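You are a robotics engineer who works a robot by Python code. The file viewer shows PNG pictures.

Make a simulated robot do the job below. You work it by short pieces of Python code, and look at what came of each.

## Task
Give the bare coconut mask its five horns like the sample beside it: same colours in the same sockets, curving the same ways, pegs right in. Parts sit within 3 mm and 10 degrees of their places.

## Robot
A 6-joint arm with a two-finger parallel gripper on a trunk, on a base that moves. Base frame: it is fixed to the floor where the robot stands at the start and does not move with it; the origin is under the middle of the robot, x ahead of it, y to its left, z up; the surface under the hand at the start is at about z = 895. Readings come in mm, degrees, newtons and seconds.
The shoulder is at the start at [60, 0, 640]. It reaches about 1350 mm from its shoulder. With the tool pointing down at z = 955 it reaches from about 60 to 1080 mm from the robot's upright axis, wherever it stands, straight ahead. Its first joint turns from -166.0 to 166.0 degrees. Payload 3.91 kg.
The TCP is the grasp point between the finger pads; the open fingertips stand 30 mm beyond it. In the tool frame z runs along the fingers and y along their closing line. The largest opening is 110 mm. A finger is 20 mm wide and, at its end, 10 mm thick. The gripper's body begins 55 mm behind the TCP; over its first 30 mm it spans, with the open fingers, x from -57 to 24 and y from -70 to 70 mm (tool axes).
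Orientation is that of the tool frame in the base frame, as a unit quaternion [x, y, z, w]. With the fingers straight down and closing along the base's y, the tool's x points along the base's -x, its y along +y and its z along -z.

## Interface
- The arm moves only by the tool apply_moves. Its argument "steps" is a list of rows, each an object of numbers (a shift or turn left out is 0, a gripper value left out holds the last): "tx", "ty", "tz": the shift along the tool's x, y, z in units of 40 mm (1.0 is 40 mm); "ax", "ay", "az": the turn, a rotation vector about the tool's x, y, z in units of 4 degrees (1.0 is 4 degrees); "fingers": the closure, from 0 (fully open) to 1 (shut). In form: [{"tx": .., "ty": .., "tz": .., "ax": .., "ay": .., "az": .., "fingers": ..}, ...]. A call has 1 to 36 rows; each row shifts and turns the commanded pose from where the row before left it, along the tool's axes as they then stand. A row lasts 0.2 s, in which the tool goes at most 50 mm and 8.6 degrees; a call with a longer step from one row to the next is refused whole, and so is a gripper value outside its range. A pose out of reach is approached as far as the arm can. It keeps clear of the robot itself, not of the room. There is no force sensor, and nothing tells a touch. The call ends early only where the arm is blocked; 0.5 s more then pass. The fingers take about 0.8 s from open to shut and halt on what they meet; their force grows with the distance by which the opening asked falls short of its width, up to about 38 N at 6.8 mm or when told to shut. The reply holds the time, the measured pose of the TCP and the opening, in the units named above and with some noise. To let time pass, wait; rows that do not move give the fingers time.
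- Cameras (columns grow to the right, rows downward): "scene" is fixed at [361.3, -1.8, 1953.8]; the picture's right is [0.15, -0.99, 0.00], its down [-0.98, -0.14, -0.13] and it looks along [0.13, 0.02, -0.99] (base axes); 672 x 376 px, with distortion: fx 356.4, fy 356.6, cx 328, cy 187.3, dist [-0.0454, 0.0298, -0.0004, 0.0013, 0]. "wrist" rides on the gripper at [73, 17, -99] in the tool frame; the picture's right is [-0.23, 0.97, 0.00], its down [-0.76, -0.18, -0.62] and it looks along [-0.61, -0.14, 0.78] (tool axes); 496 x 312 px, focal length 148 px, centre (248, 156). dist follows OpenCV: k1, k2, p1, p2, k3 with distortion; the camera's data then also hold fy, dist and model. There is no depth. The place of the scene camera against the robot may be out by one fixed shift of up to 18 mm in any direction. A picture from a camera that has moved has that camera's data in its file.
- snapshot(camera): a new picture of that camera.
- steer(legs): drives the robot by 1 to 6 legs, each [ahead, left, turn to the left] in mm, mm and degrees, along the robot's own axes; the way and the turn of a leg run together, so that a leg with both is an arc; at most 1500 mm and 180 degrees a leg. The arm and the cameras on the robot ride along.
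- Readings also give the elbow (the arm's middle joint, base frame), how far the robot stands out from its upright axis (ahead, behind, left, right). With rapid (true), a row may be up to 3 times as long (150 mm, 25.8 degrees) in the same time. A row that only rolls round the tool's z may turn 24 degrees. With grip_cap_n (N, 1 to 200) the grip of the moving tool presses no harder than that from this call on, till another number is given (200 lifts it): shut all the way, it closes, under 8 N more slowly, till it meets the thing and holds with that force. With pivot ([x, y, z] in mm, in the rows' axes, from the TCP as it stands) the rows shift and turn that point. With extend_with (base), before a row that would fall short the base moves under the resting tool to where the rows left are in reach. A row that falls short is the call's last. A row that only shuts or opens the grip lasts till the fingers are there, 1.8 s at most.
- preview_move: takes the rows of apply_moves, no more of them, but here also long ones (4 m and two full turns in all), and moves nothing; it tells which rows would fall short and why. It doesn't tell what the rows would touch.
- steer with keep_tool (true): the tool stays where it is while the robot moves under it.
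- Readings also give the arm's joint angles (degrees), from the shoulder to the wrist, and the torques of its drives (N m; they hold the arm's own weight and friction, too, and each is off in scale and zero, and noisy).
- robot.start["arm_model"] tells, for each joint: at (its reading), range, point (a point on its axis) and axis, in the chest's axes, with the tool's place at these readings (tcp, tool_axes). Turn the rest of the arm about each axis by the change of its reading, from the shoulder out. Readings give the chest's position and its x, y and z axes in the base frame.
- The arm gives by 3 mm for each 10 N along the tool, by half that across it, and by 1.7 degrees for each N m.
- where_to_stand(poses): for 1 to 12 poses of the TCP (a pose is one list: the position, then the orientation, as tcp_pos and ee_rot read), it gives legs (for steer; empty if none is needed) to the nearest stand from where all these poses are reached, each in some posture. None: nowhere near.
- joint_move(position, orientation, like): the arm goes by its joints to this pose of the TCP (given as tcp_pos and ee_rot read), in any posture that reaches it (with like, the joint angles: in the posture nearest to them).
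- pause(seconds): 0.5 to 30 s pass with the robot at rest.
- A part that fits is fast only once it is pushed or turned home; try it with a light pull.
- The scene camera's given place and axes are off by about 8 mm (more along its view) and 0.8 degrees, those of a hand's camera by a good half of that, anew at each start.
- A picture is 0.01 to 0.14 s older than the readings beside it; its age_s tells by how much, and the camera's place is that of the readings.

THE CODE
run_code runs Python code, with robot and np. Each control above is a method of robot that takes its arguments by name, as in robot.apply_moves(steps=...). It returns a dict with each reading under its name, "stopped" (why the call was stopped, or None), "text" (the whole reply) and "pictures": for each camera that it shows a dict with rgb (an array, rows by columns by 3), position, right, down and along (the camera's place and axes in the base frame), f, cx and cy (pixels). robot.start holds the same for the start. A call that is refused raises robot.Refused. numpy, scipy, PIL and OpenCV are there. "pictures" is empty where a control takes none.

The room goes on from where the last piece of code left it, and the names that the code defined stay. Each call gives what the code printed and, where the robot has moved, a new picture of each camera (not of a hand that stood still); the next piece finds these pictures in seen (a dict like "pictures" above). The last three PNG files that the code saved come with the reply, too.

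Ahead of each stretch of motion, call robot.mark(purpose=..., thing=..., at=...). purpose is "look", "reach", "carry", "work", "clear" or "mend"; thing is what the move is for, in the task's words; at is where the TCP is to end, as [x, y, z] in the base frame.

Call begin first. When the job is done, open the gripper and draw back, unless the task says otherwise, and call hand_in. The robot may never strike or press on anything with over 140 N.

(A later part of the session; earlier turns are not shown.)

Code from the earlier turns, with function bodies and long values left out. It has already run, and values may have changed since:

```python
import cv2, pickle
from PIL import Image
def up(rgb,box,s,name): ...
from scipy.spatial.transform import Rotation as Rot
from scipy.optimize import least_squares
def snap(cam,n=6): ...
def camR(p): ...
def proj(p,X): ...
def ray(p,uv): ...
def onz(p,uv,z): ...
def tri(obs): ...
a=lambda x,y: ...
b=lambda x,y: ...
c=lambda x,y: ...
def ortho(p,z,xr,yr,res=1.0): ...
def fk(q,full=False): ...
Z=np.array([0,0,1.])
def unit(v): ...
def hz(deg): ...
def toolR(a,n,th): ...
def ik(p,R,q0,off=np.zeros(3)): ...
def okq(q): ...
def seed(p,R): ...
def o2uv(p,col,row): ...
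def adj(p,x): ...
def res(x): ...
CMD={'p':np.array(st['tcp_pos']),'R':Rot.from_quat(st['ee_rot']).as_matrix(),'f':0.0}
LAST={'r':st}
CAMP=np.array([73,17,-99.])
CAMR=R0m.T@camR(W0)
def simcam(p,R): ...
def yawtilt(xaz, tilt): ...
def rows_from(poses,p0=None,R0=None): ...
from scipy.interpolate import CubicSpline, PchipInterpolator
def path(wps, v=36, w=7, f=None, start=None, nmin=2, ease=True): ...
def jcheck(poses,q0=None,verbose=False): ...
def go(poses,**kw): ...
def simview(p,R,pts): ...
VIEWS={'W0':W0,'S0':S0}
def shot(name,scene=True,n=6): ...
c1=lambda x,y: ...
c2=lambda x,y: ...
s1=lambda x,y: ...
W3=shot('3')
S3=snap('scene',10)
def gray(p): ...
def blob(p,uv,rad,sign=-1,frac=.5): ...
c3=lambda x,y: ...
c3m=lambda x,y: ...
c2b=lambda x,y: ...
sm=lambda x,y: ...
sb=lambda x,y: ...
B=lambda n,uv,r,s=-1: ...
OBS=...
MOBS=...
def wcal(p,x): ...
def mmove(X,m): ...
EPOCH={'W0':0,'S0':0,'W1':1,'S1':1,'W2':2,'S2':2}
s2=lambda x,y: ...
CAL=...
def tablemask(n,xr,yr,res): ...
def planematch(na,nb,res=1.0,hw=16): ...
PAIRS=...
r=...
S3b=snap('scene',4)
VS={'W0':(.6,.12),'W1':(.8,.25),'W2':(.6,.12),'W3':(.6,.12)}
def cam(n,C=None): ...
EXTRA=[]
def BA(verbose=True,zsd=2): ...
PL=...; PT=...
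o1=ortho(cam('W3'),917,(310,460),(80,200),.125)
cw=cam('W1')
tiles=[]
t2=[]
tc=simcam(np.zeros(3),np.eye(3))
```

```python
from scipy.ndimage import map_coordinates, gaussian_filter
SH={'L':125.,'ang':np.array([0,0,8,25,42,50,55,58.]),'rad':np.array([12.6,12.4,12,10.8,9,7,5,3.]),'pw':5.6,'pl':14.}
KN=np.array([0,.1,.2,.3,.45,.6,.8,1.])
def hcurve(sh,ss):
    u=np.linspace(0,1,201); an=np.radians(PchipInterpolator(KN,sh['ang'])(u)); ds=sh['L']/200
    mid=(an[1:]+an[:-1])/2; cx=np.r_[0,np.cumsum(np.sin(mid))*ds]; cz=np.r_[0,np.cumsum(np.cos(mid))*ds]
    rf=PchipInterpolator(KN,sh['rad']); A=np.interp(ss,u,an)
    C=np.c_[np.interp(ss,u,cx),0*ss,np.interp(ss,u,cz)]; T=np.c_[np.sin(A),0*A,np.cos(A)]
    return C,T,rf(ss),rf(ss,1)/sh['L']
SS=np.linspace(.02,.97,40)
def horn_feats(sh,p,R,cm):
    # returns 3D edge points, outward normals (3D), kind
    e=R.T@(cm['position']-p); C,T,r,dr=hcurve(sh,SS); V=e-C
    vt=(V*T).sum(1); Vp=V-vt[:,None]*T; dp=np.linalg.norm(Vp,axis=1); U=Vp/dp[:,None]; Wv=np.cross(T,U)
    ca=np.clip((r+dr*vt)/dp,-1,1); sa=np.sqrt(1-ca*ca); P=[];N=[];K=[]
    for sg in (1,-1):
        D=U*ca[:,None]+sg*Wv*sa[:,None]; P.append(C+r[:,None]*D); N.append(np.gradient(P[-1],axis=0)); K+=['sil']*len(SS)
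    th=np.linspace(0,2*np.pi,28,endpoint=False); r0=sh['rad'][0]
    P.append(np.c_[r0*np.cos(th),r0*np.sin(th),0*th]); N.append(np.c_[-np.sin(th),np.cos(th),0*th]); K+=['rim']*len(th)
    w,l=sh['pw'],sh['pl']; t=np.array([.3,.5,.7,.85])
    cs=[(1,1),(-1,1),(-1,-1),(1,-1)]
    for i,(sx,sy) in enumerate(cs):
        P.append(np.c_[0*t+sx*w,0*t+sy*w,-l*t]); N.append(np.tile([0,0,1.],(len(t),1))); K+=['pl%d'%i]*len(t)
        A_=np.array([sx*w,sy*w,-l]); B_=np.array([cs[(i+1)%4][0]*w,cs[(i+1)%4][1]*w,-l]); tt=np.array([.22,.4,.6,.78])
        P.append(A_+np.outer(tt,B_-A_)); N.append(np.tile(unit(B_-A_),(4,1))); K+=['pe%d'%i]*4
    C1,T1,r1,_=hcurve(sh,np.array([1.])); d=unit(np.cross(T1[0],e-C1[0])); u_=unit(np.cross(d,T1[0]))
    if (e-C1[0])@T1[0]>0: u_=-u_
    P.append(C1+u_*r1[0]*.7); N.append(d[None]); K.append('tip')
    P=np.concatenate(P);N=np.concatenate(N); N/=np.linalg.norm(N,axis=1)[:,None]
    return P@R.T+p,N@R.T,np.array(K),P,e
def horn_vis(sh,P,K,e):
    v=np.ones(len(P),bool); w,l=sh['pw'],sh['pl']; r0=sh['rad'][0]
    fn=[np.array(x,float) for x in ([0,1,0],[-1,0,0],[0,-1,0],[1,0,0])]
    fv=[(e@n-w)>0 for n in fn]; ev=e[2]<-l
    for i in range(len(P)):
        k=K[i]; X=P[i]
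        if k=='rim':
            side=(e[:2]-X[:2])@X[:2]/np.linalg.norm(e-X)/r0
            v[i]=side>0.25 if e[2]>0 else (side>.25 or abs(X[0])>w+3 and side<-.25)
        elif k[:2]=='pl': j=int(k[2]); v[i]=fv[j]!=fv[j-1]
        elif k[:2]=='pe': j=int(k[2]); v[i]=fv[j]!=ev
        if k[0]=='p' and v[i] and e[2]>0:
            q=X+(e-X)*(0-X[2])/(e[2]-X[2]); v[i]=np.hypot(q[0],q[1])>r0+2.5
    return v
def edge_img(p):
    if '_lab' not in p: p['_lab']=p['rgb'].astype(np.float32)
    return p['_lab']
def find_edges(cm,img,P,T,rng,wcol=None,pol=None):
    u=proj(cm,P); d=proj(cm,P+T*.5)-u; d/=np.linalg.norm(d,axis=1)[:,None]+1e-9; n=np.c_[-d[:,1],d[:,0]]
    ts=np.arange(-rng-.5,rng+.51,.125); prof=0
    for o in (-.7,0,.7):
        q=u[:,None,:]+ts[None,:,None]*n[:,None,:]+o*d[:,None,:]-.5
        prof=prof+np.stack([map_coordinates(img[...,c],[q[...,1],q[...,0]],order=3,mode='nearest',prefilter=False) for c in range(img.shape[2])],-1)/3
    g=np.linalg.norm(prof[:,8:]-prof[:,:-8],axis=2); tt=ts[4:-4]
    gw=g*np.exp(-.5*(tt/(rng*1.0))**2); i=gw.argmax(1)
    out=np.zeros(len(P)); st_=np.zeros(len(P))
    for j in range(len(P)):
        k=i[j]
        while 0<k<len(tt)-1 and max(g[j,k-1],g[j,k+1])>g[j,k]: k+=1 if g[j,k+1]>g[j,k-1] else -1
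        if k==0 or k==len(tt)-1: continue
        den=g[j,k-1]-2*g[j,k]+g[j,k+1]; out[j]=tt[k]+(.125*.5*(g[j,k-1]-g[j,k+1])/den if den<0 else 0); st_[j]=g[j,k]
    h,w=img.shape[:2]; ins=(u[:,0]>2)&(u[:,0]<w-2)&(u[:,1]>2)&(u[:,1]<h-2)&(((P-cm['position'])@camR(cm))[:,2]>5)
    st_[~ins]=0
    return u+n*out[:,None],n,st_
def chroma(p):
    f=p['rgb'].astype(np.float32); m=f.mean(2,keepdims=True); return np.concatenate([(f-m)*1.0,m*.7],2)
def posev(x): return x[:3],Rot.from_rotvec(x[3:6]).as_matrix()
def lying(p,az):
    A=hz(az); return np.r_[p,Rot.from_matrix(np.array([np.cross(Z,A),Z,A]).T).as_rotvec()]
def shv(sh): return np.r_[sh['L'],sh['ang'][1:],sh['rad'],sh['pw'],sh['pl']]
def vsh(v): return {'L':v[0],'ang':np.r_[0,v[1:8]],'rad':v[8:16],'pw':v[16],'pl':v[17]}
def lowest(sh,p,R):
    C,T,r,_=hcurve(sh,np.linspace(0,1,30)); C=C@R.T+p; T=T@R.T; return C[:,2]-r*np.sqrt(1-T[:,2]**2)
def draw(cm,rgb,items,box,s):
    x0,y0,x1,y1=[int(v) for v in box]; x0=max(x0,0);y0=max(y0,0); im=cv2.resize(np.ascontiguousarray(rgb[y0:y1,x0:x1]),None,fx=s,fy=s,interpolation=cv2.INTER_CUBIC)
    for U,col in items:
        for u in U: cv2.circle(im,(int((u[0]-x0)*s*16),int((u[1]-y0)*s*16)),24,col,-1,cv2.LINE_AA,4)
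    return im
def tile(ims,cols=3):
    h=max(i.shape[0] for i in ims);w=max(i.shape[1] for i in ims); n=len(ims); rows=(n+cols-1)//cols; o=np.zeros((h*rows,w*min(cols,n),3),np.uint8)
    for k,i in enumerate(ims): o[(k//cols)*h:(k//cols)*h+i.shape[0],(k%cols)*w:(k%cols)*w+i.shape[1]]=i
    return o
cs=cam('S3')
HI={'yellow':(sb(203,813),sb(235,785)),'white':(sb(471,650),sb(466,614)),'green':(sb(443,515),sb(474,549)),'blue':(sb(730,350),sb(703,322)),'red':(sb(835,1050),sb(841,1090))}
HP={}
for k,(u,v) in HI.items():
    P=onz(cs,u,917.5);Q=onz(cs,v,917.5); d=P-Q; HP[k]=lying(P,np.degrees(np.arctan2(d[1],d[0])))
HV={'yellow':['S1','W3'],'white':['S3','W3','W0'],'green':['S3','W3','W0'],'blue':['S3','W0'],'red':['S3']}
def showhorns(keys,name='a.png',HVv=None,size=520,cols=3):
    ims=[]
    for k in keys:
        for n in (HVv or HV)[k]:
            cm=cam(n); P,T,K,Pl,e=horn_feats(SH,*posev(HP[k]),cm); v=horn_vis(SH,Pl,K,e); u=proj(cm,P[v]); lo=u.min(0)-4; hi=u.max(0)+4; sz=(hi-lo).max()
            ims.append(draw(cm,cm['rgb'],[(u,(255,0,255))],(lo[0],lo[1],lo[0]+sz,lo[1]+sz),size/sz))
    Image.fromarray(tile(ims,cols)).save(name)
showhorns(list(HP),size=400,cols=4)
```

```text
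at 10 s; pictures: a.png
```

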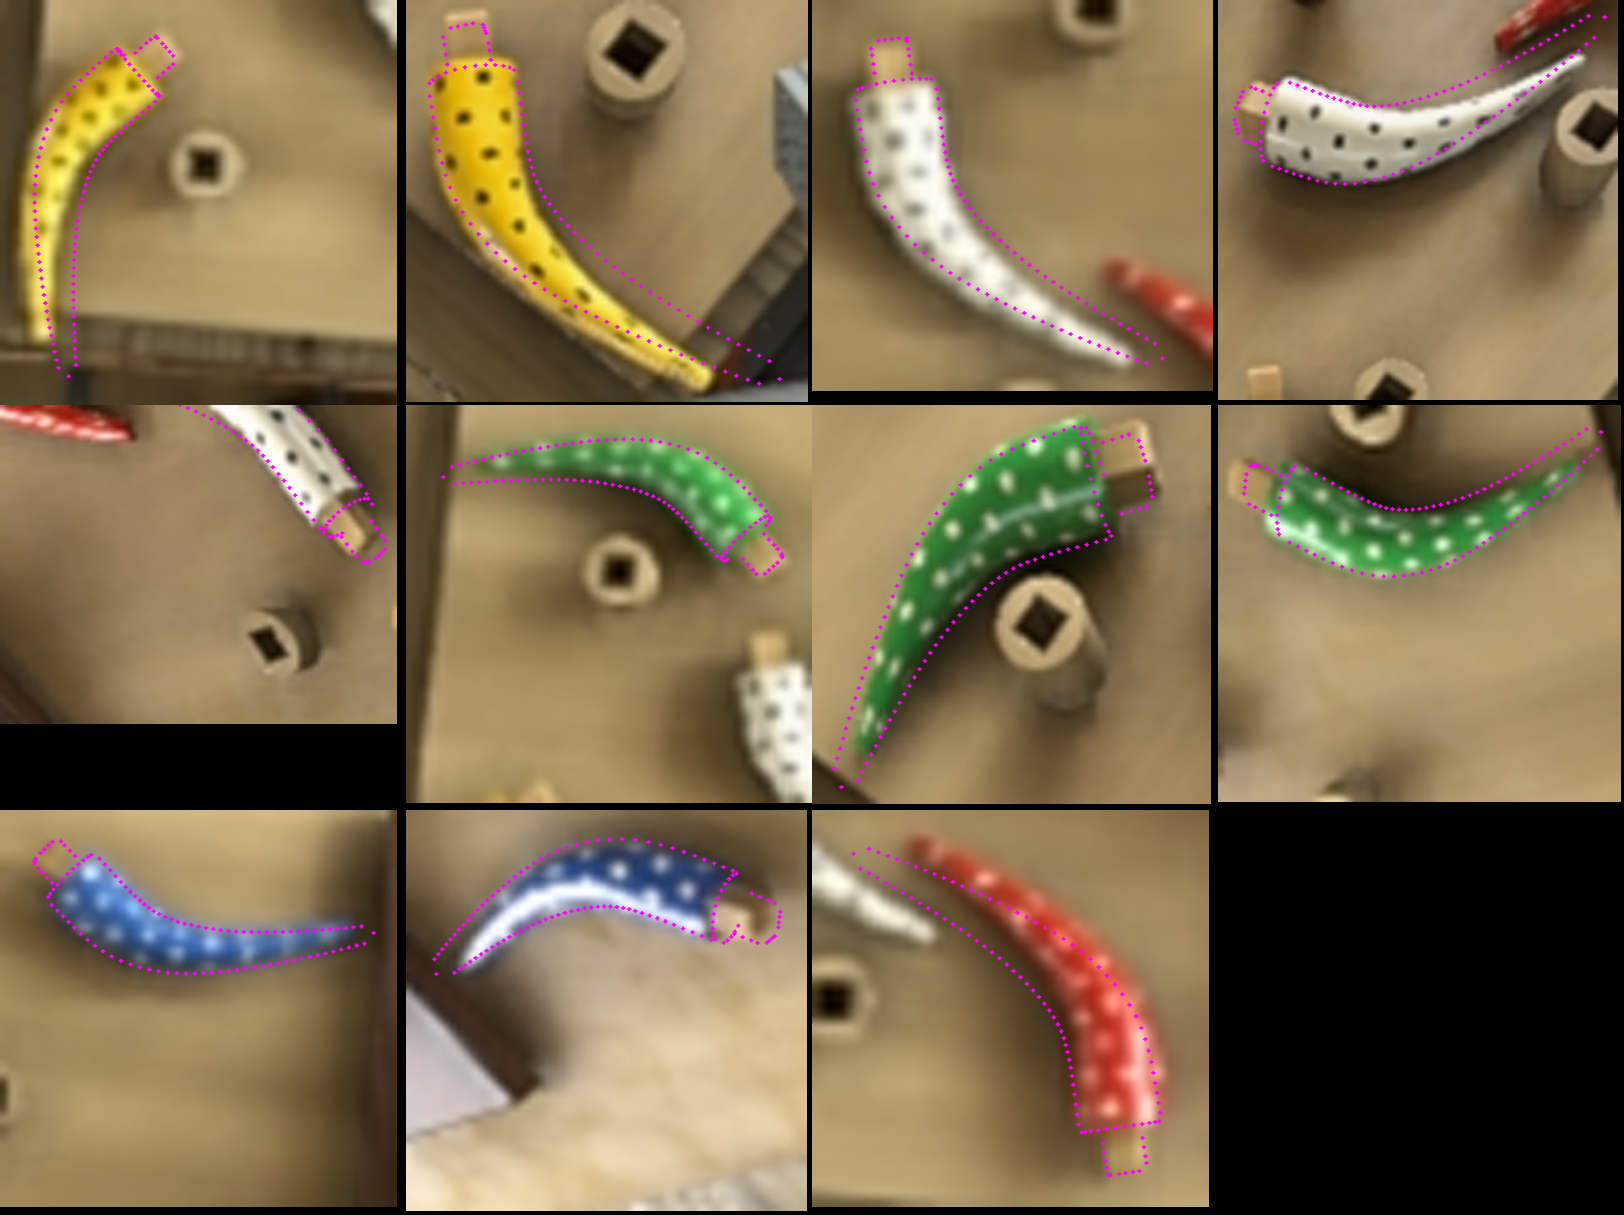

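```python
SH['L']=114.; SH['ang']=np.array([0,0,5,20,38,47,53,56.]); SH['rad']=np.array([12.5,12.4,12,11,9,7,4.7,2.6])
def lie(x,com): # x: x,y,az ; com: z,pitch,roll
    A=hz(x[2]); R=np.array([np.cross(Z,A),Z,A]).T@Rot.from_euler('xz',com[1:3],degrees=True).as_matrix()
    return np.array([x[0],x[1],com[0]]),R
HK=list(HP); LX={k:np.array([HP[k][0],HP[k][1],np.degrees(np.arctan2(*posev(HP[k])[1][1::-1,2]))]) for k in HK}; COM=np.array([917.5,3.,0.])
TIPS={'yellow':[('S1',s1(544,1030)),('W3',c3(978,1036))],'white':OBS['wtip'],'green':OBS['gtip'],'red':OBS['rtip'],'blue':[('S3',sb(1028,404)),('W0',c(473,450))]}
def tipres(sh,k,p,R):
    C=hcurve(sh,np.array([1.]))[0]@R.T+p
    return np.concatenate([(proj(cam(n),C)[0]-u) for n,u in TIPS[k]])
for k in HK:
    r=least_squares(lambda z:np.r_[tipres(SH,k,*lie([LX[k][0],LX[k][1],z[0]],COM))],[LX[k][2]]); LX[k][2]=r.x[0]
CH={n:chroma(VIEWS[n]) for n in VIEWS}
def fitall(rng,freeshape=True):
    global SH,COM
    E=[];cams={n:cam(n) for n in VIEWS}
    for k in HK:
        for n in HV[k]:
            P,T,K,Pl,e=horn_feats(SH,*lie(LX[k],COM),cams[n]); v=horn_vis(SH,Pl,K,e)
            q,nn,s=find_edges(cams[n],CH[n],P,T,rng if n[0]=='W' else min(rng,1.5)); v&=s>5
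            w=np.minimum(s/20,1)/.25*np.where(np.char.startswith(K,'p'),1.5,1); E.append((k,n,v,q,nn,w))
    s0=shv(SH)
    def res(x):
        sh=vsh(x[:18]); com=x[18:21]; r=[(x[:18]-s0)/np.r_[5,[4]*7,[1]*8,.5,1.5],[x[1]/.7],np.diff(sh['rad'][:3])/.7]
        for (k,n,v,q,nn,w) in E:
            i=HK.index(k); p,R=lie(x[21+3*i:24+3*i],com)
            P=horn_feats(sh,p,R,cams[n])[0]; e=(((proj(cams[n],P)-q)*nn).sum(1)*w)[v]; r.append(np.sign(e)*np.sqrt(np.log1p(e*e)))
        for i,k in enumerate(HK): r.append(tipres(sh,k,*lie(x[21+3*i:24+3*i],com))/1.5)
        return np.concatenate(r)
    r=least_squares(res,np.r_[s0,COM,np.concatenate([LX[k] for k in HK])],x_scale='jac',max_nfev=8)
    SH=vsh(r.x[:18]); COM=r.x[18:21]
    for i,k in enumerate(HK): LX[k]=r.x[21+3*i:24+3*i]; p,R=lie(LX[k],COM); HP[k]=np.r_[p,Rot.from_matrix(R).as_rotvec()]
    return r
for rng in (3,2.5,2,1.5,1.2,1.2): r=fitall(rng); print(r.cost,len(r.fun),COM)
print(SH,LX,np.sqrt(np.diag(np.linalg.inv(r.jac.T@r.jac)))[16:24]); print(lowest(SH,*posev(HP['yellow'])))
showhorns(HK,size=400,cols=4)
```

```text
590.3184931915142 1155 [920.04   2.14  -5.65]
526.3751547280044 1177 [920.08   2.25  -5.36]
494.6622943716948 1179 [920.06   2.22  -5.38]
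424.40404912294963 1158 [919.99   2.09  -5.52]
356.07579732751464 1123 [920.01   2.1   -5.56]
352.04274632927394 1120 [920.02   2.11  -5.56]
{'L': np.float64(116.4024384471379), 'ang': array([ 0.  , -0.  ,  3.71, 18.19, 34.18, 44.98, 52.78, 57.73]), 'rad': array([12.28, 12.4 , 12.  , 10.47,  8.49,  6.75,  4.62,  3.05]), 'pw': np.float64(6.056762566527993), 'pl': np.float64(13.42947075901467)} {'yellow': array([431.52, 134.82, 136.8 ]), 'white': array([ 499.65,   50.16, -161.85]), 'green': array([547.06,  65.87,  49.42]), 'blue': array([ 623.45,  -25.99, -121.71]), 'red': array([381.8 , -98.76,  12.56])} [0.05 0.12 0.13 0.2  0.33 0.11 0.11 0.32]
[907.75 907.51 907.33 907.18 907.11 907.11 907.17 907.45 907.85 908.14 908.34 908.5  908.63 908.73 908.8  908.85 908.88 908.89 908.89 908.9  908.89 908.88
 908.84 908.78 908.68 908.58 908.45 908.31 908.15 907.98]
at 10 s; pictures: a.png
```

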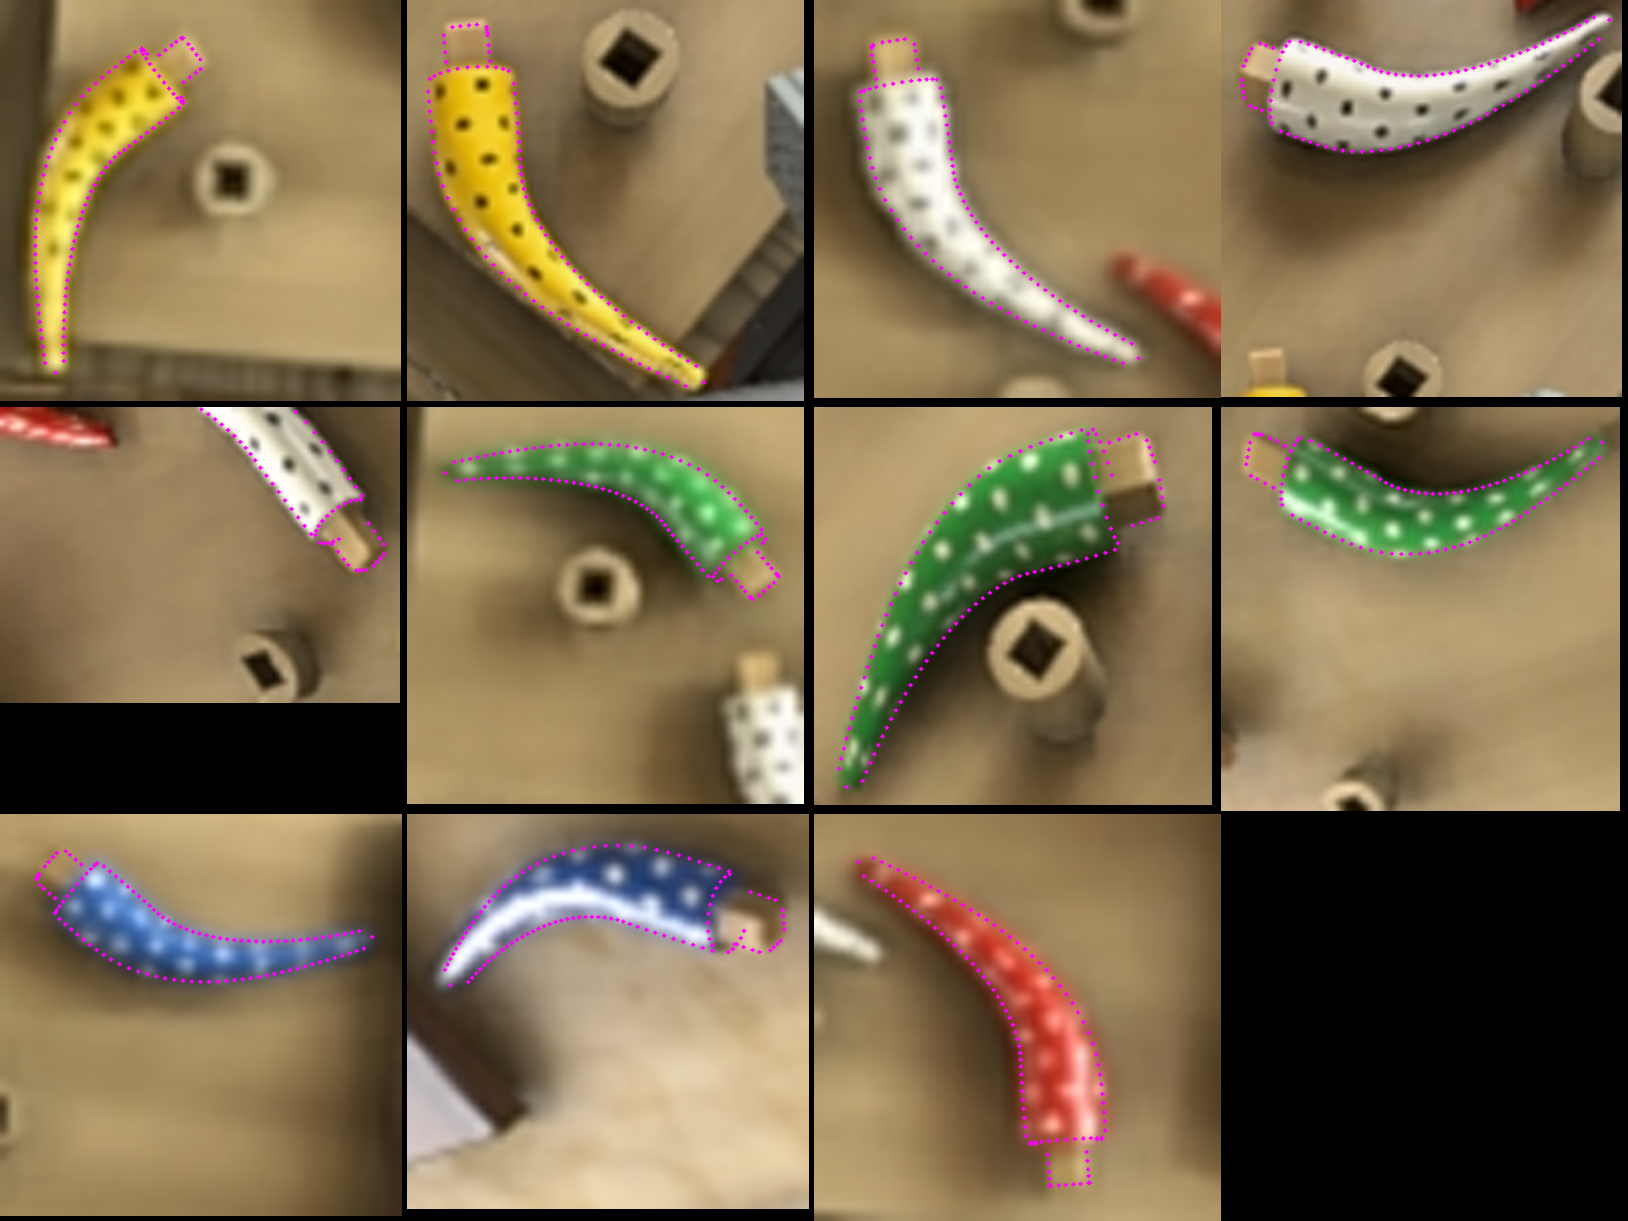

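```python
def hand(n):
    q=wcal(VIEWS[n],CAL['v'].get(n,np.zeros(6))); R=camR(q)@CAMR.T; return q['position']-R@CAMP,R
CAL['v']['W3b']=CAL['v']['W3'].copy()
def bias(n):
    p,R=hand(n); cp,cR=VIEWS[n]['cmd']; return p-cp,R@cR.T
print(bias('W3b')[0],np.degrees(Rot.from_matrix(bias('W3b')[1]).as_rotvec()))
print(proj(wcal(simcam(np.zeros(3),np.eye(3)),CAL['w']),np.array([[10,55,30],[-10,55,30],[10,-55,30],[-10,-55,30]])))
def grasp_pose(hp,th=45,s=16,drop=10.3):
    p,R=posev(hp); A=unit(R[:,2]*[1,1,0]); Rg=toolR(A,Z,th)
    corner=p+R[:,2]*s-Z*drop
    return corner-Rg@np.array([-10,0,30.]),Rg
def tocmd(p,R,n):
    b_,Rb=bias(n); return p-b_,Rb.T@R
def still(n=2,f=None): return [(CMD['p'],CMD['R'],f)]*n
def hold(ps,n=2): return ps+[ps[-1]]*n
fo=lambda mm:1-mm/110
gp,gR=grasp_pose(HP['yellow']); print(gp)
cp,cR=tocmd(gp,gR,'W3b')
ps=path([(cp-cR[:,2]*15+Z*22,cR),(cp,cR)],v=17,f=fo(37)); jcheck(ps); print(len(ps))
robot.mark(purpose='reach',thing='yellow horn',at=cp.tolist())
r=go(hold(ps)); W4=shot('4')
up(W4['rgb'],(170,60,350,200),8,'a.png')
```

```text
[-0.25 -2.19  0.89] [-0.06  0.03 -0.08]
[[304.79 111.36]
 [304.64 130.6 ]
 [191.83 135.63]
 [200.3  151.19]]
[409.63 155.52 937.42]
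jmin [-49. -25.   0. 125. -46.  78. -85.] jmax [-47. -23.   0. 130. -41.  82. -77.] maxstep [1. 1. 0. 1. 2. 2. 3.] ok True
6
t 11.8 stopped None tcp [409.7, 156.2, 937.4] err [-0.17 -1.51  0.88] rot err [-0.31 -0.21 -0.2 ] gap 36.8 q [-46.6, -22.3, 0.0, 130.2, -46.8, 77.5, -77.1]
cam in tool(read) [ 72.8   16.73 -98.48] cam in tool(cmd) [ 73.41  17.71 -98.98] rot vs read [ 0.16 -0.03 -0.07] vs cmd [-0.04  0.34  0.01]
at 12 s; pictures: scene, wrist, a.png
```

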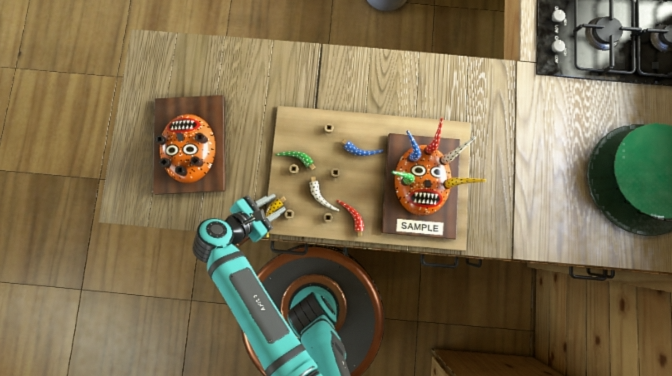

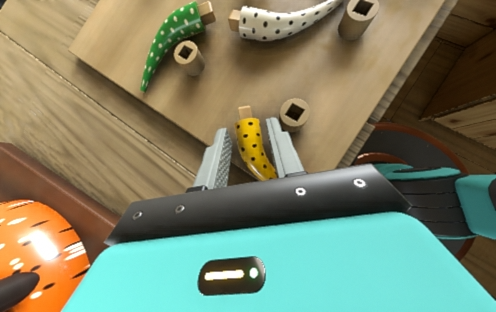

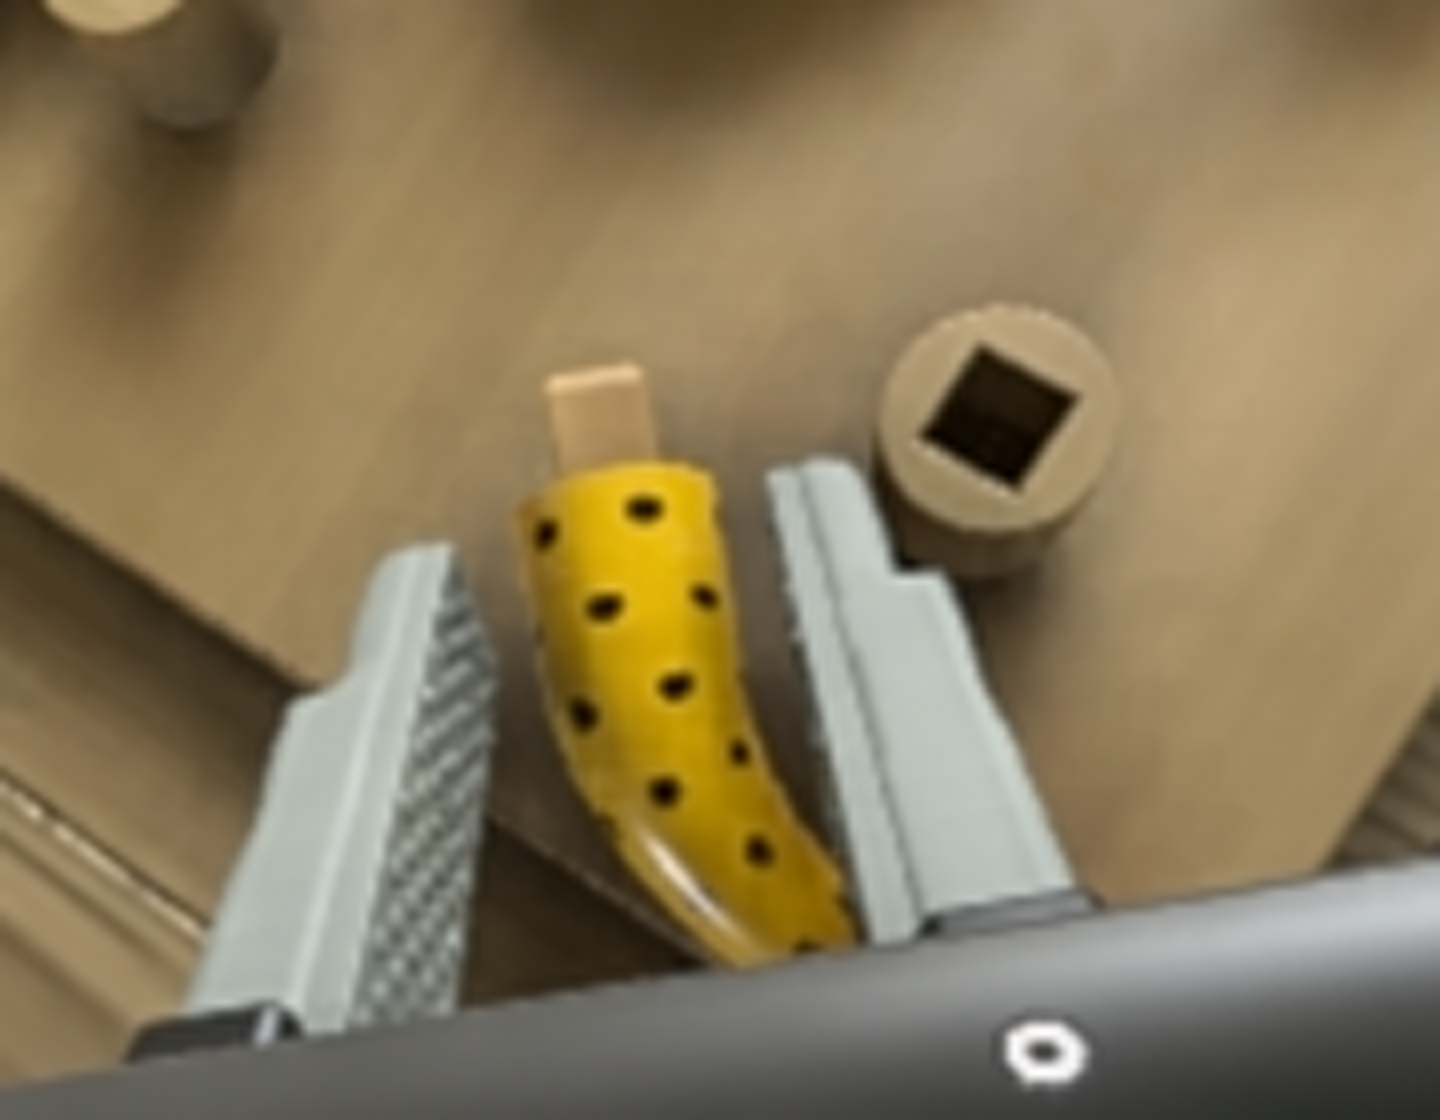

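```python
def addobs(n,keys,size,sign=-1,D=None):
    D=OBS if D is None else D; cm=cam(n)
    for k in keys:
        u=proj(cm,PT[k])[0]; dep=((PT[k]-cm['position'])@camR(cm))[2]; v=blob(VIEWS[n],u,size*cm['f']/dep,sign)
        print(k,n,(v-u).round(2)); D[k]=[o for o in D[k] if o[0]!=n]+[(n,v)]
addobs('W4',['h2','h4','h5'],11)
c4=lambda x,y:np.array([170+x/8,60+y/8])
YS=[((706,668),(645,508)),((682,718),(603,607)),((714,761),(675,686)),((704,814),(665,791)),((749,849),(759,851)),((733,716),(706,597)),((666,772),(583,714)),((744,797),(738,752))]
for i,(u,v) in enumerate(YS): OBS['ys%d'%i]=[B('W3',c3(*u),2.6),B('W4',c4(*v),3.4 if i<5 else 2.8)]
OBS['matc'].append(('W4',np.array([70.5,52.5]))); OBS['gtip'].append(('W4',np.array([143.2,92.5])))
PAIRS+=[('W4','W3'),('W4','W2'),('W4','W0'),('W4','S3'),('W4','W1')]
for it in range(2):
    PL=[m for m in (planematch(*p) for p in PAIRS) if len(m[1])>2]
    PT=BA(it==1)
CH['W4']=chroma(W4); HV['yellow'].append('W4');HV['green'].append('W4');HV['white'].append('W4')
```

```text
h2 W4 [0.24 0.49]
h4 W4 [-0.41  0.17]
h5 W4 [-1.35 -0.19]
{'w': array([-0.04,  0.26,  0.47, -0.35,  0.17,  0.09]), 's': array([  2.92,   1.13, -23.65,  -0.62,   0.16,   0.18]), 'm': array([[-28.37, -93.03,  -1.02],
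       [-28.36, -93.35,  -1.18],
       [ -3.52, -11.7 ,  -0.03]]), 'zt': np.float64(895.2482972221597), 'v': {'W0': array([ 0.02, -0.57, -0.09, -0.03, -0.  , -0.09]), 'W1': array([-0.52,  0.16, -0.88,  0.07, -0.08,  0.06]), 'W2': array([-0.47,  1.19,  0.24,  0.08, -0.02, -0.07]), 'W3': array([ 0.67, -0.66,  0.93, -0.04,  0.06,  0.06]), 'W4': array([ 0.04, -0.03, -0.38, -0.06,  0.01,  0.07])}} 170.16410780498458 
sd [0.57 0.8  1.23 0.07 0.08 0.16 2.57 2.2  3.83 0.13 0.14 0.16 1.46]
{'w': array([-0.06,  0.28,  0.52, -0.33,  0.18,  0.08]), 's': array([  3.34,   1.05, -23.36,  -0.62,   0.18,   0.19]), 'm': array([[-28.35, -93.07,  -1.02],
       [-28.36, -93.39,  -1.18],
       [ -3.55, -11.71,  -0.02]]), 'zt': np.float64(895.1252868561184), 'v': {'W0': array([ 0.03, -0.54, -0.05, -0.04, -0.  , -0.08]), 'W1': array([-0.54,  0.05, -0.89,  0.05, -0.08,  0.08]), 'W2': array([-0.43,  1.22,  0.26,  0.09, -0.02, -0.08]), 'W3': array([ 0.66, -0.64,  0.89, -0.03,  0.06,  0.06]), 'W4': array([ 0.03, -0.04, -0.4 , -0.06,  0.01,  0.06])}} 170.86432290096644 
sd [0.57 0.8  1.23 0.07 0.08 0.16 2.59 2.19 3.84 0.13 0.14 0.16 1.46]
h1 [663.36  30.51 927.85] S3[0. 0.] W0[ 0.  -0.1] W1[-0.  0.]
h2 [528.17 112.1  926.68] S3[0.1 0.1] W0[ 0.2 -0. ] W3[ 0.1 -0. ] W4[-0. -0.]
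h3 [535.52  -7.34 928.67] S3[ 0. -0.] W0[ 0. -0.]
h4 [398.89 103.95 926.35] S3[0. 0.] W3[0.  0.1] W4[-0. -0.]
h5 [406.05  -5.39 927.09] S3[-0.  -0.2] W3[-0.1 -0.3] W4[0.2 0.2]
matc [711.44 192.3  904.18] S3[-0.2  0.2] W0[ 0.3 -0.1] W1[-0.3  0.3] W3[-0.2  0.8] W4[ 0.3 -0.8]
gtip [563.93 174.35 908.37] S3[-0.1  0.2] W0[-0.1  0.4] W1[-0.1 -0.2] W3[-0.2  0.5] W4[ 0.  -0.1]
rtip [458.58 -23.07 909.29] S3[ 0.4 -0. ] W0[-0.  -0.2] W3[-0.2 -0. ]
wtip [429.49 -35.29 910.47] S3[0.  0.4] W3[-0.1 -0.1]
ys0 [424.2  135.1  930.22] W3[0. 0.] W4[-0. -0.]
ys1 [421.63 146.57 928.74] W3[-0.   0.1] W4[ 0.  -0.1]
ys2 [408.22 149.41 935.32] W3[ 0. -0.] W4[-0.  0.]
ys3 [403.39 159.18 929.64] W3[ 0. -0.] W4[-0.  0.]
ys4 [391.42 158.26 926.29] W3[ 0.1 -0.1] W4[-0.1  0. ]
ys5 [412.43 139.29 930.96] W3[-0.   0.2] W4[-0.  -0.1]
ys6 [415.79 157.66 930.45] W3[ 0. -0.] W4[-0.  0.]
ys7 [399.58 150.71 927.32] W3[-0.1  0.1] W4[ 0. -0.]
green [568.22 377.26 977.3 ] W0[ 0. -0.] W1[-0.1  0.1] S1[0. 0.] S3[-0.   0.1] W3[ 0. -0.]
blue [501.84 377.82 976.23] S0[ 0.1 -0. ] W1[-0. -0.] W2[0.2 0.1] S3[ 0.  -0.2] W3[-0.  -0.2] S1[-0.1  0.2]
red [469.88 414.78 975.79] S0[-0.   0.1] W1[ 0.  -0.1] W2[-0.1  0.2] S3[-0.5  0.1] W3[-0.  -0.4]
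white [485.32 461.75 976.48] S0[ 0.  -0.1] W1[-0. -0.] S3[ 0.  -0.1] W3[0.  0.1]
yellow [546.26 487.34 975.96] S0[ 0.  -0.1] S3[-0.   0.1]
eye1 [532.45 402.47 964.32] S0[-0.1 -0. ] W1[0.2 0.1] W2[ 0.3 -0. ] S3[0.1 0.1] W3[-0.1 -0.9] S1[ 0.2 -0. ]
eye2 [522.52 451.59 966.33] S0[ 0.1 -0. ] W1[-0.1  0. ] S3[ 0.1 -0. ] W3[0.  0.2]
sp1 [459.14 394.25 938.31] W1[-0. -0.] W2[-0.  -0.1] S3[-0.2 -0. ]
sp2 [516.16 392.71 963.01] W1[ 0. -0.] W2[-0. -0.]
sp3 [485.58 374.22 945.23] W1[-0.   0.1] W2[-0.  -0.1] W3[-0.   0.2] S3[0.1 0.1]
sp4 [536.22 358.4  957.02] W1[ 0.2 -0. ] W3[-0.  -0.2]
sp5 [497.97 420.76 964.66] W1[-0. -0.] W2[-0.1  0. ] W3[0.  0.1]
sp6 [468.96 395.45 948.05] W1[-0.1  0. ] W2[-0.  -0.1] W3[0.  0.2]
pl1 [678.3  561.12 909.94] W0[-0.4 -0.2] W1[0.  0.4] S0[-0.2  0. ] S3[-0.1 -0.1] S2[0.1 0.1]
pl2 [717.78 360.16 912.09] W0[0. 0.] W1[-0.1  0.1] W2[-0.1  0.5] S3[0.2 0.1] W3[0.  0.2] S2[ 0.3 -0.1] S1[0.4 0.3]
pl3 [437.78 303.7  916.47] W2[-0.  0.] S3[-0.7 -0.3] S2[0.5 0.1] S1[0.1 0.3]
pl4 [397.09 504.83 910.2 ] W1[-0. -0.] S3[-0.3 -0.3] S0[0.2 0.4]
W0 W1 44 0.26
W0 W2 32 0.66
W1 W2 5 0.25
W0 W3 13 0.84
W2 W3 57 0.4
W0 S3 115 0.59
W1 S3 68 0.54
W2 S3 95 0.41
W3 S3 64 0.46
W4 W3 55 0.45
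W4 W2 42 0.38
W4 W0 18 0.92
W4 S3 50 0.86
W4 W1 6 0.27
at 12 s; pictures: none, as the robot has not moved
```

```python
def gripmask(gap):
    tc=wcal(simcam(np.zeros(3),np.eye(3)),CAL['w']); m=np.zeros((312*4,496*4),np.uint8)
    cv2.fillPoly(m,[(np.array([[0,312],[55,312],[100,240],[128,197],[380,158],[400,165],[415,210],[496,290],[496,312]])*4).astype(np.int32)],1)
    for sg in (1,-1):
        for (z0,z1,t) in ((31,10,11),(15,-56,18)):
            P=np.array([[x,sg*(gap/2+y),z] for x in(-11,11) for y in (-.5,t) for z in (z0,z1)])
            cv2.fillConvexPoly(m,cv2.convexHull((proj(tc,P)*4).astype(np.int32)),1)
    return cv2.dilate(m,np.ones((7,7)))
GM={}
def notgrip(n,u):
    if n[0]!='W': return np.ones(len(u),bool)
    if n not in GM: GM[n]=gripmask(VIEWS[n]['read']['finger_gap'])
    i=np.clip((u*4).astype(int),0,[496*4-1,312*4-1]); return GM[n][i[:,1],i[:,0]]==0
def fitall(rng):
    global SH,COM
    E=[];cams={n:cam(n) for n in VIEWS}
    for k in HK:
        for n in HV[k]:
            P,T,K,Pl,e=horn_feats(SH,*lie(LX[k],COM),cams[n]); v=horn_vis(SH,Pl,K,e)&notgrip(n,proj(cams[n],P))
            q,nn,s=find_edges(cams[n],CH[n],P,T,rng if n[0]=='W' else min(rng,1.5)); v&=s>5
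            w=np.minimum(s/20,1)/.25*np.where(np.char.startswith(K,'p'),1.5,1); E.append((k,n,v,q,nn,w))
    s0=shv(SH)
    def res(x):
        sh=vsh(x[:18]); com=x[18:21]; r=[(x[:18]-s0)/np.r_[5,[4]*7,[1]*8,.5,1.5],[x[1]/.7],np.diff(sh['rad'][:3])/.7]
        for (k,n,v,q,nn,w) in E:
            i=HK.index(k); p,R=lie(x[21+3*i:24+3*i],com)
            P=horn_feats(sh,p,R,cams[n])[0]; e=(((proj(cams[n],P)-q)*nn).sum(1)*w)[v]; r.append(np.sign(e)*np.sqrt(np.log1p(e*e)))
        for i,k in enumerate(HK): r.append(tipres(sh,k,*lie(x[21+3*i:24+3*i],com))/1.5)
        return np.concatenate(r)
    r=least_squares(res,np.r_[s0,COM,np.concatenate([LX[k] for k in HK])],x_scale='jac',max_nfev=8)
    SH=vsh(r.x[:18]); COM=r.x[18:21]
    for i,k in enumerate(HK): LX[k]=r.x[21+3*i:24+3*i]; p,R=lie(LX[k],COM); HP[k]=np.r_[p,Rot.from_matrix(R).as_rotvec()]
    return r
for rng in (2,1.5,1.2,1.2): r=fitall(rng); print(r.cost,len(r.fun),COM)
print(SH,LX); print(lowest(SH,*posev(HP['yellow'])))
showhorns(['yellow','green','white'],HVv={'yellow':['W3','W4'],'green':['W3','W4'],'white':['W3','W4']})
hp_,hR_=hand('W4'); p,R=posev(HP['yellow']); print('horn in hand',hR_.T@(p-hp_),(hR_.T@R).T, 'low corner',hp_+hR_@[-10,0,30])
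for i in range(8):
    q=R.T@(PT['ys%d'%i]-p); print(q,np.hypot(q[0],q[1]),np.degrees(np.arctan2(q[1],q[0])))
```

```text
590.5578785263037 1399 [918.89   1.99  -5.55]
547.6172289240117 1398 [918.78   1.85  -5.74]
457.20026209146545 1354 [918.71   1.74  -5.9 ]
450.7627643829562 1348 [918.61   1.62  -6.03]
{'L': np.float64(116.93696391352054), 'ang': array([ 0.  , -0.15,  2.74, 17.45, 34.17, 44.42, 52.81, 57.42]), 'rad': array([12.59, 12.27, 12.02, 10.48,  8.54,  6.73,  4.68,  2.97]), 'pw': np.float64(6.067981599014102), 'pl': np.float64(13.053030012089602)} {'yellow': array([431.39, 135.09, 137.43]), 'white': array([ 500.05,   49.85, -161.68]), 'green': array([547.52,  65.41,  49.84]), 'blue': array([ 624.17,  -26.48, -121.39]), 'red': array([381.63, -99.39,  12.92])}
[906.03 906.04 906.03 906.02 905.98 905.94 905.95 906.25 906.71 907.03 907.24 907.41 907.54 907.64 907.74 907.82 907.87 907.9  907.91 907.9  907.87 907.82
 907.76 907.68 907.59 907.49 907.38 907.26 907.12 906.98]
horn in hand [ 8.08  0.81 34.64] [[-0.06  0.99  0.08]
 [ 0.69  0.1  -0.72]
 [-0.72  0.01 -0.69]] low corner [420.31 146.7  909.05]
[ 3.61 12.2   4.96] 12.716901549251356 73.52910300669502
[-2.91 10.29 14.67] 10.694131945027438 105.77433156098915
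[ 3.34 17.9  26.25] 18.21127655152392 79.41756152370547
[ 0.03 12.12 36.58] 12.12254602211402 89.83987018787197
[ 9.11  9.95 44.85] 13.492267078597761 47.517383239442566
[ 8.38 13.77 16.43] 16.118288713167196 58.663663462080294
[-7.28 11.89 26.44] 13.937324595318373 121.4822195615422
[ 9.05 10.67 33.71] 13.986500452547808 49.70094477503181
at 12 s; pictures: a.png
```

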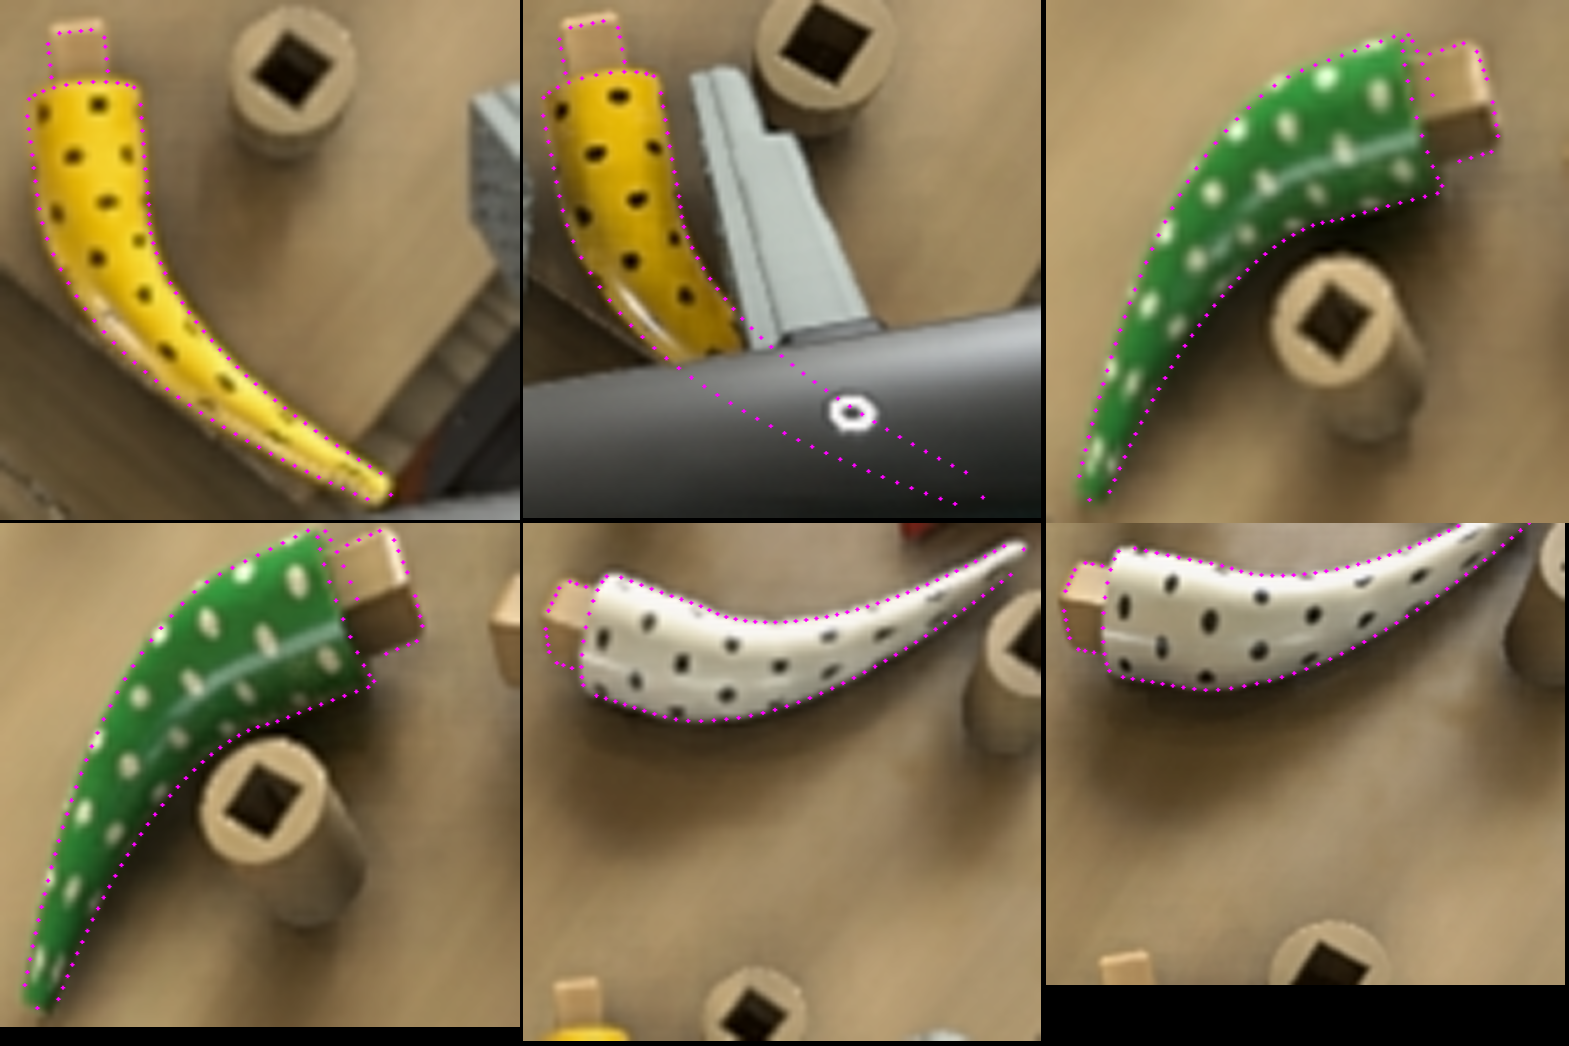

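```python
robot.mark(purpose='reach',thing='yellow horn',at=CMD['p'].tolist())
r=go(still(1,1.0)); W5=shot('5',scene=False)
Image.fromarray(np.hstack([draw(None,w['rgb'],[],(205,90,300,190),8) for w in (W4,W5)])).save('a.png')
```

```text
t 12.4 stopped None tcp [409.7, 156.1, 937.3] err [-0.17 -1.61  0.78] rot err [-0.41 -0.06 -0.16] gap 23.1 q [-46.6, -22.3, 0.0, 130.2, -46.8, 77.5, -77.1]
cam in tool(read) [ 72.85  17.09 -98.47] cam in tool(cmd) [ 73.55  17.78 -98.83] rot vs read [ 0.24 -0.04  0.05] vs cmd [-0.05  0.28 -0.02]
at 12 s; pictures: scene, wrist, a.png
```

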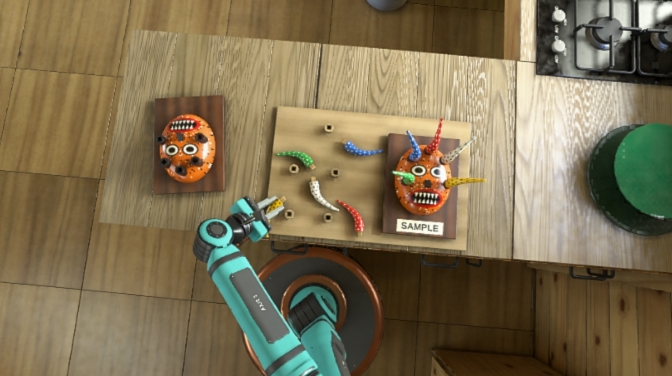

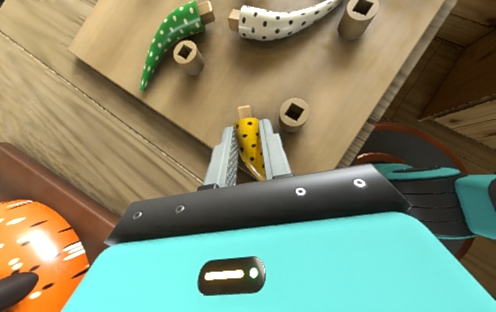

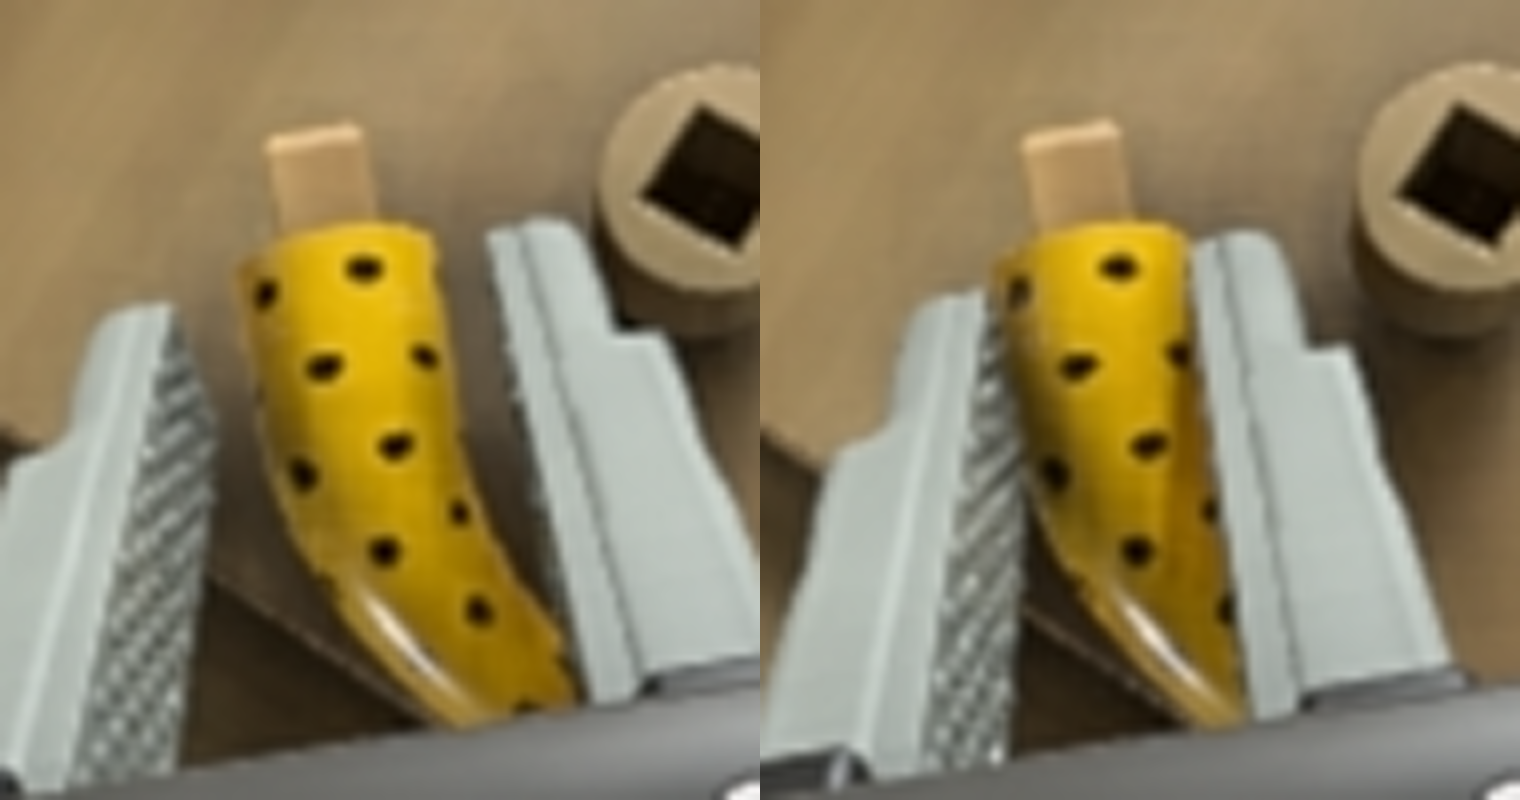

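```python
sS=lambda x,y:np.array([370+x/8,100+y/8])
cs=cam('S3'); Ct=hcurve(SH,np.array([1.]))[0][0]; print('tip in horn frame',Ct)
dz=10.5
e1=onz(cs,blob(S3,sS(388,562),4.5),965.3+dz); e2=onz(cs,blob(S3,sS(538,574),3.5),965.3+dz)
print(e1,e2,np.degrees(np.arctan2(*(e2-e1)[1::-1])))
pa=onz(cs,sS(152,268),925);pb=onz(cs,sS(720,313),925);pc=onz(cs,sS(100,1060),925);pd=onz(cs,sS(686,1110),925)
sright=np.degrees(np.arctan2(*(pb-pa+pd-pc)[1::-1])); print('sample right',sright)
SKW={k:PT[k].copy() for k in ['yellow','white','red','blue','green']}
for k in SKW: SKW[k][2]=976.3
MR=101.25; em=(PT['eye1']+PT['eye2'])/2; es=(e1+e2)/2
Rm=Rot.from_euler('z',sright-MR,degrees=True)
stips={'green':sS(172,577),'blue':sS(297,243),'red':sS(574,145),'white':sS(845,293),'yellow':sS(930,640)}
items=[]
for k in SKW:
    P=Rm.apply(SKW[k]-em)+es; T=onz(cs,stips[k],P[2]+Ct[2]); d=T-P; az=np.degrees(np.arctan2(d[1],d[0]))
    print(k,P,'reach',np.hypot(d[0],d[1]).round(1),'dir from mask right',((az-sright)%360).round(1), 'socket in mask frame',Rot.from_euler('z',-MR,degrees=True).apply(SKW[k]-em))
    az=sright+np.round((az-sright)/45)*45; C=hz(az); R=np.array([C,np.cross(Z,C),Z]).T
    Pf,_,K,_,_=horn_feats(SH,P,R,cs); items.append((proj(cs,Pf[K=='sil']),(255,0,255)))
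Image.fromarray(draw(cs,S3['rgb'],items,(380,105,500,225),9)).save('a.png')
def sock_feats(p,az,hw,ro=13.,circ=True,cm=None):
    C=hz(az);N=np.cross(Z,C); P=[];T=[];K=[]; t=np.linspace(-.6,.6,5)
    for i,(d,e) in enumerate(((C,N),(N,-C),(-C,-N),(-N,C))):
        P.append(p+d*hw+np.outer(t*hw,e)); T.append(np.tile(e,(5,1))); K+=['sq%d'%i]*5
    th=np.linspace(0,2*np.pi,32,endpoint=False)
    P.append(p+ro*np.c_[np.cos(th),np.sin(th),0*th]); T.append(np.c_[-np.sin(th),np.cos(th),0*th]); K+=['ci']*32
    return np.concatenate(P),np.concatenate(T),np.array(K)
def fitsock(n,p,az,hw=6.2,ro=13.,gam=1.):
    cm=cam(n); img=(255*(VIEWS[n]['rgb']/255.)**gam).astype(np.float32); x=np.r_[p[:2],az,hw,ro]
    for it in range(4):
        P,T,K=sock_feats(np.r_[x[:2],p[2]],*x[2:]); q,nn,s=find_edges(cm,img,P,T,1.3); v=(s>6)&notgrip(n,q)
        def res(z):
            e=((proj(cm,sock_feats(np.r_[z[:2],p[2]],*z[2:])[0])-q)*nn).sum(1)[v]/.2; return np.r_[np.sign(e)*np.sqrt(np.log1p(e*e)),(z[4]-13)/2]
        x=least_squares(res,x).x
    return x
for k,az in (('green',10),('blue',55),('red',10),('white',55)):
    print(k,'W1',fitsock('W1',mmove(PT[k],CAL['m'][1]),az))
for k,az in (('blue',55),('red',10)): print(k,'W2',fitsock('W2',mmove(PT[k],CAL['m'][2]),az))
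for k in ('h2','h4','h5'):
    for n in ('W3','W4'): print(k,n,fitsock(n,PT[k],3),fitsock(n,PT[k],3,gam=2.2))
```

```text
tip in horn frame [57.89  0.   92.64]
[ 567.4  -230.27  975.8 ] [ 570.32 -279.24  975.8 ] -86.5881500549408
sample right -86.06079128544513
yellow [ 542.57 -312.19  986.77] reach 60.4 dir from mask right 0.2 socket in mask frame [ 55.49 -30.18  10.97]
white [ 606.27 -294.56  986.77] reach 61.1 dir from mask right 43.4 socket in mask frame [42.27 34.58 10.97]
red [ 627.56 -249.94  986.77] reach 57.5 dir from mask right 88.8 socket in mask frame [-0.77 58.89 10.97]
blue [ 600.57 -209.21  986.77] reach 59.3 dir from mask right 133.8 socket in mask frame [-43.26  34.76  10.97]
green [ 534.79 -200.21  986.77] reach 60.1 dir from mask right 179.7 socket in mask frame [-56.76 -30.24  10.97]
green W1 [538.71 283.87  11.85   5.99  12.24]
blue W1 [472.81 285.24  54.58   5.85  12.52]
red W1 [441.66 322.39   8.69   6.15  13.21]
white W1 [457.93 369.48  54.87   5.82  13.67]
blue W2 [497.66 366.56  56.23   6.06  12.42]
red W2 [466.68 401.42  12.53   5.94  12.31]
h2 W3 [528.46 111.99   3.11   5.96  13.07] [528.36 112.05   3.25   6.39  12.75]
h2 W4 [528.29 112.     3.32   6.13  13.07] [528.2  112.04   3.18   6.47  12.81]
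h4 W3 [399.03 103.82   3.91   5.96  12.82] [399.03 103.8    4.1    6.37  12.73]
h4 W4 [398.94 103.89   3.4    6.16  12.79] [398.94 103.85   3.41   6.45  12.73]
h5 W3 [405.85  -5.22   3.16   6.07  12.72] [405.82  -5.23   3.26   6.46  12.62]
h5 W4 [405.72  -4.58   4.21   6.14  12.61] [405.71  -4.6    4.05   6.45  12.5 ]
at 12 s; pictures: a.png
```

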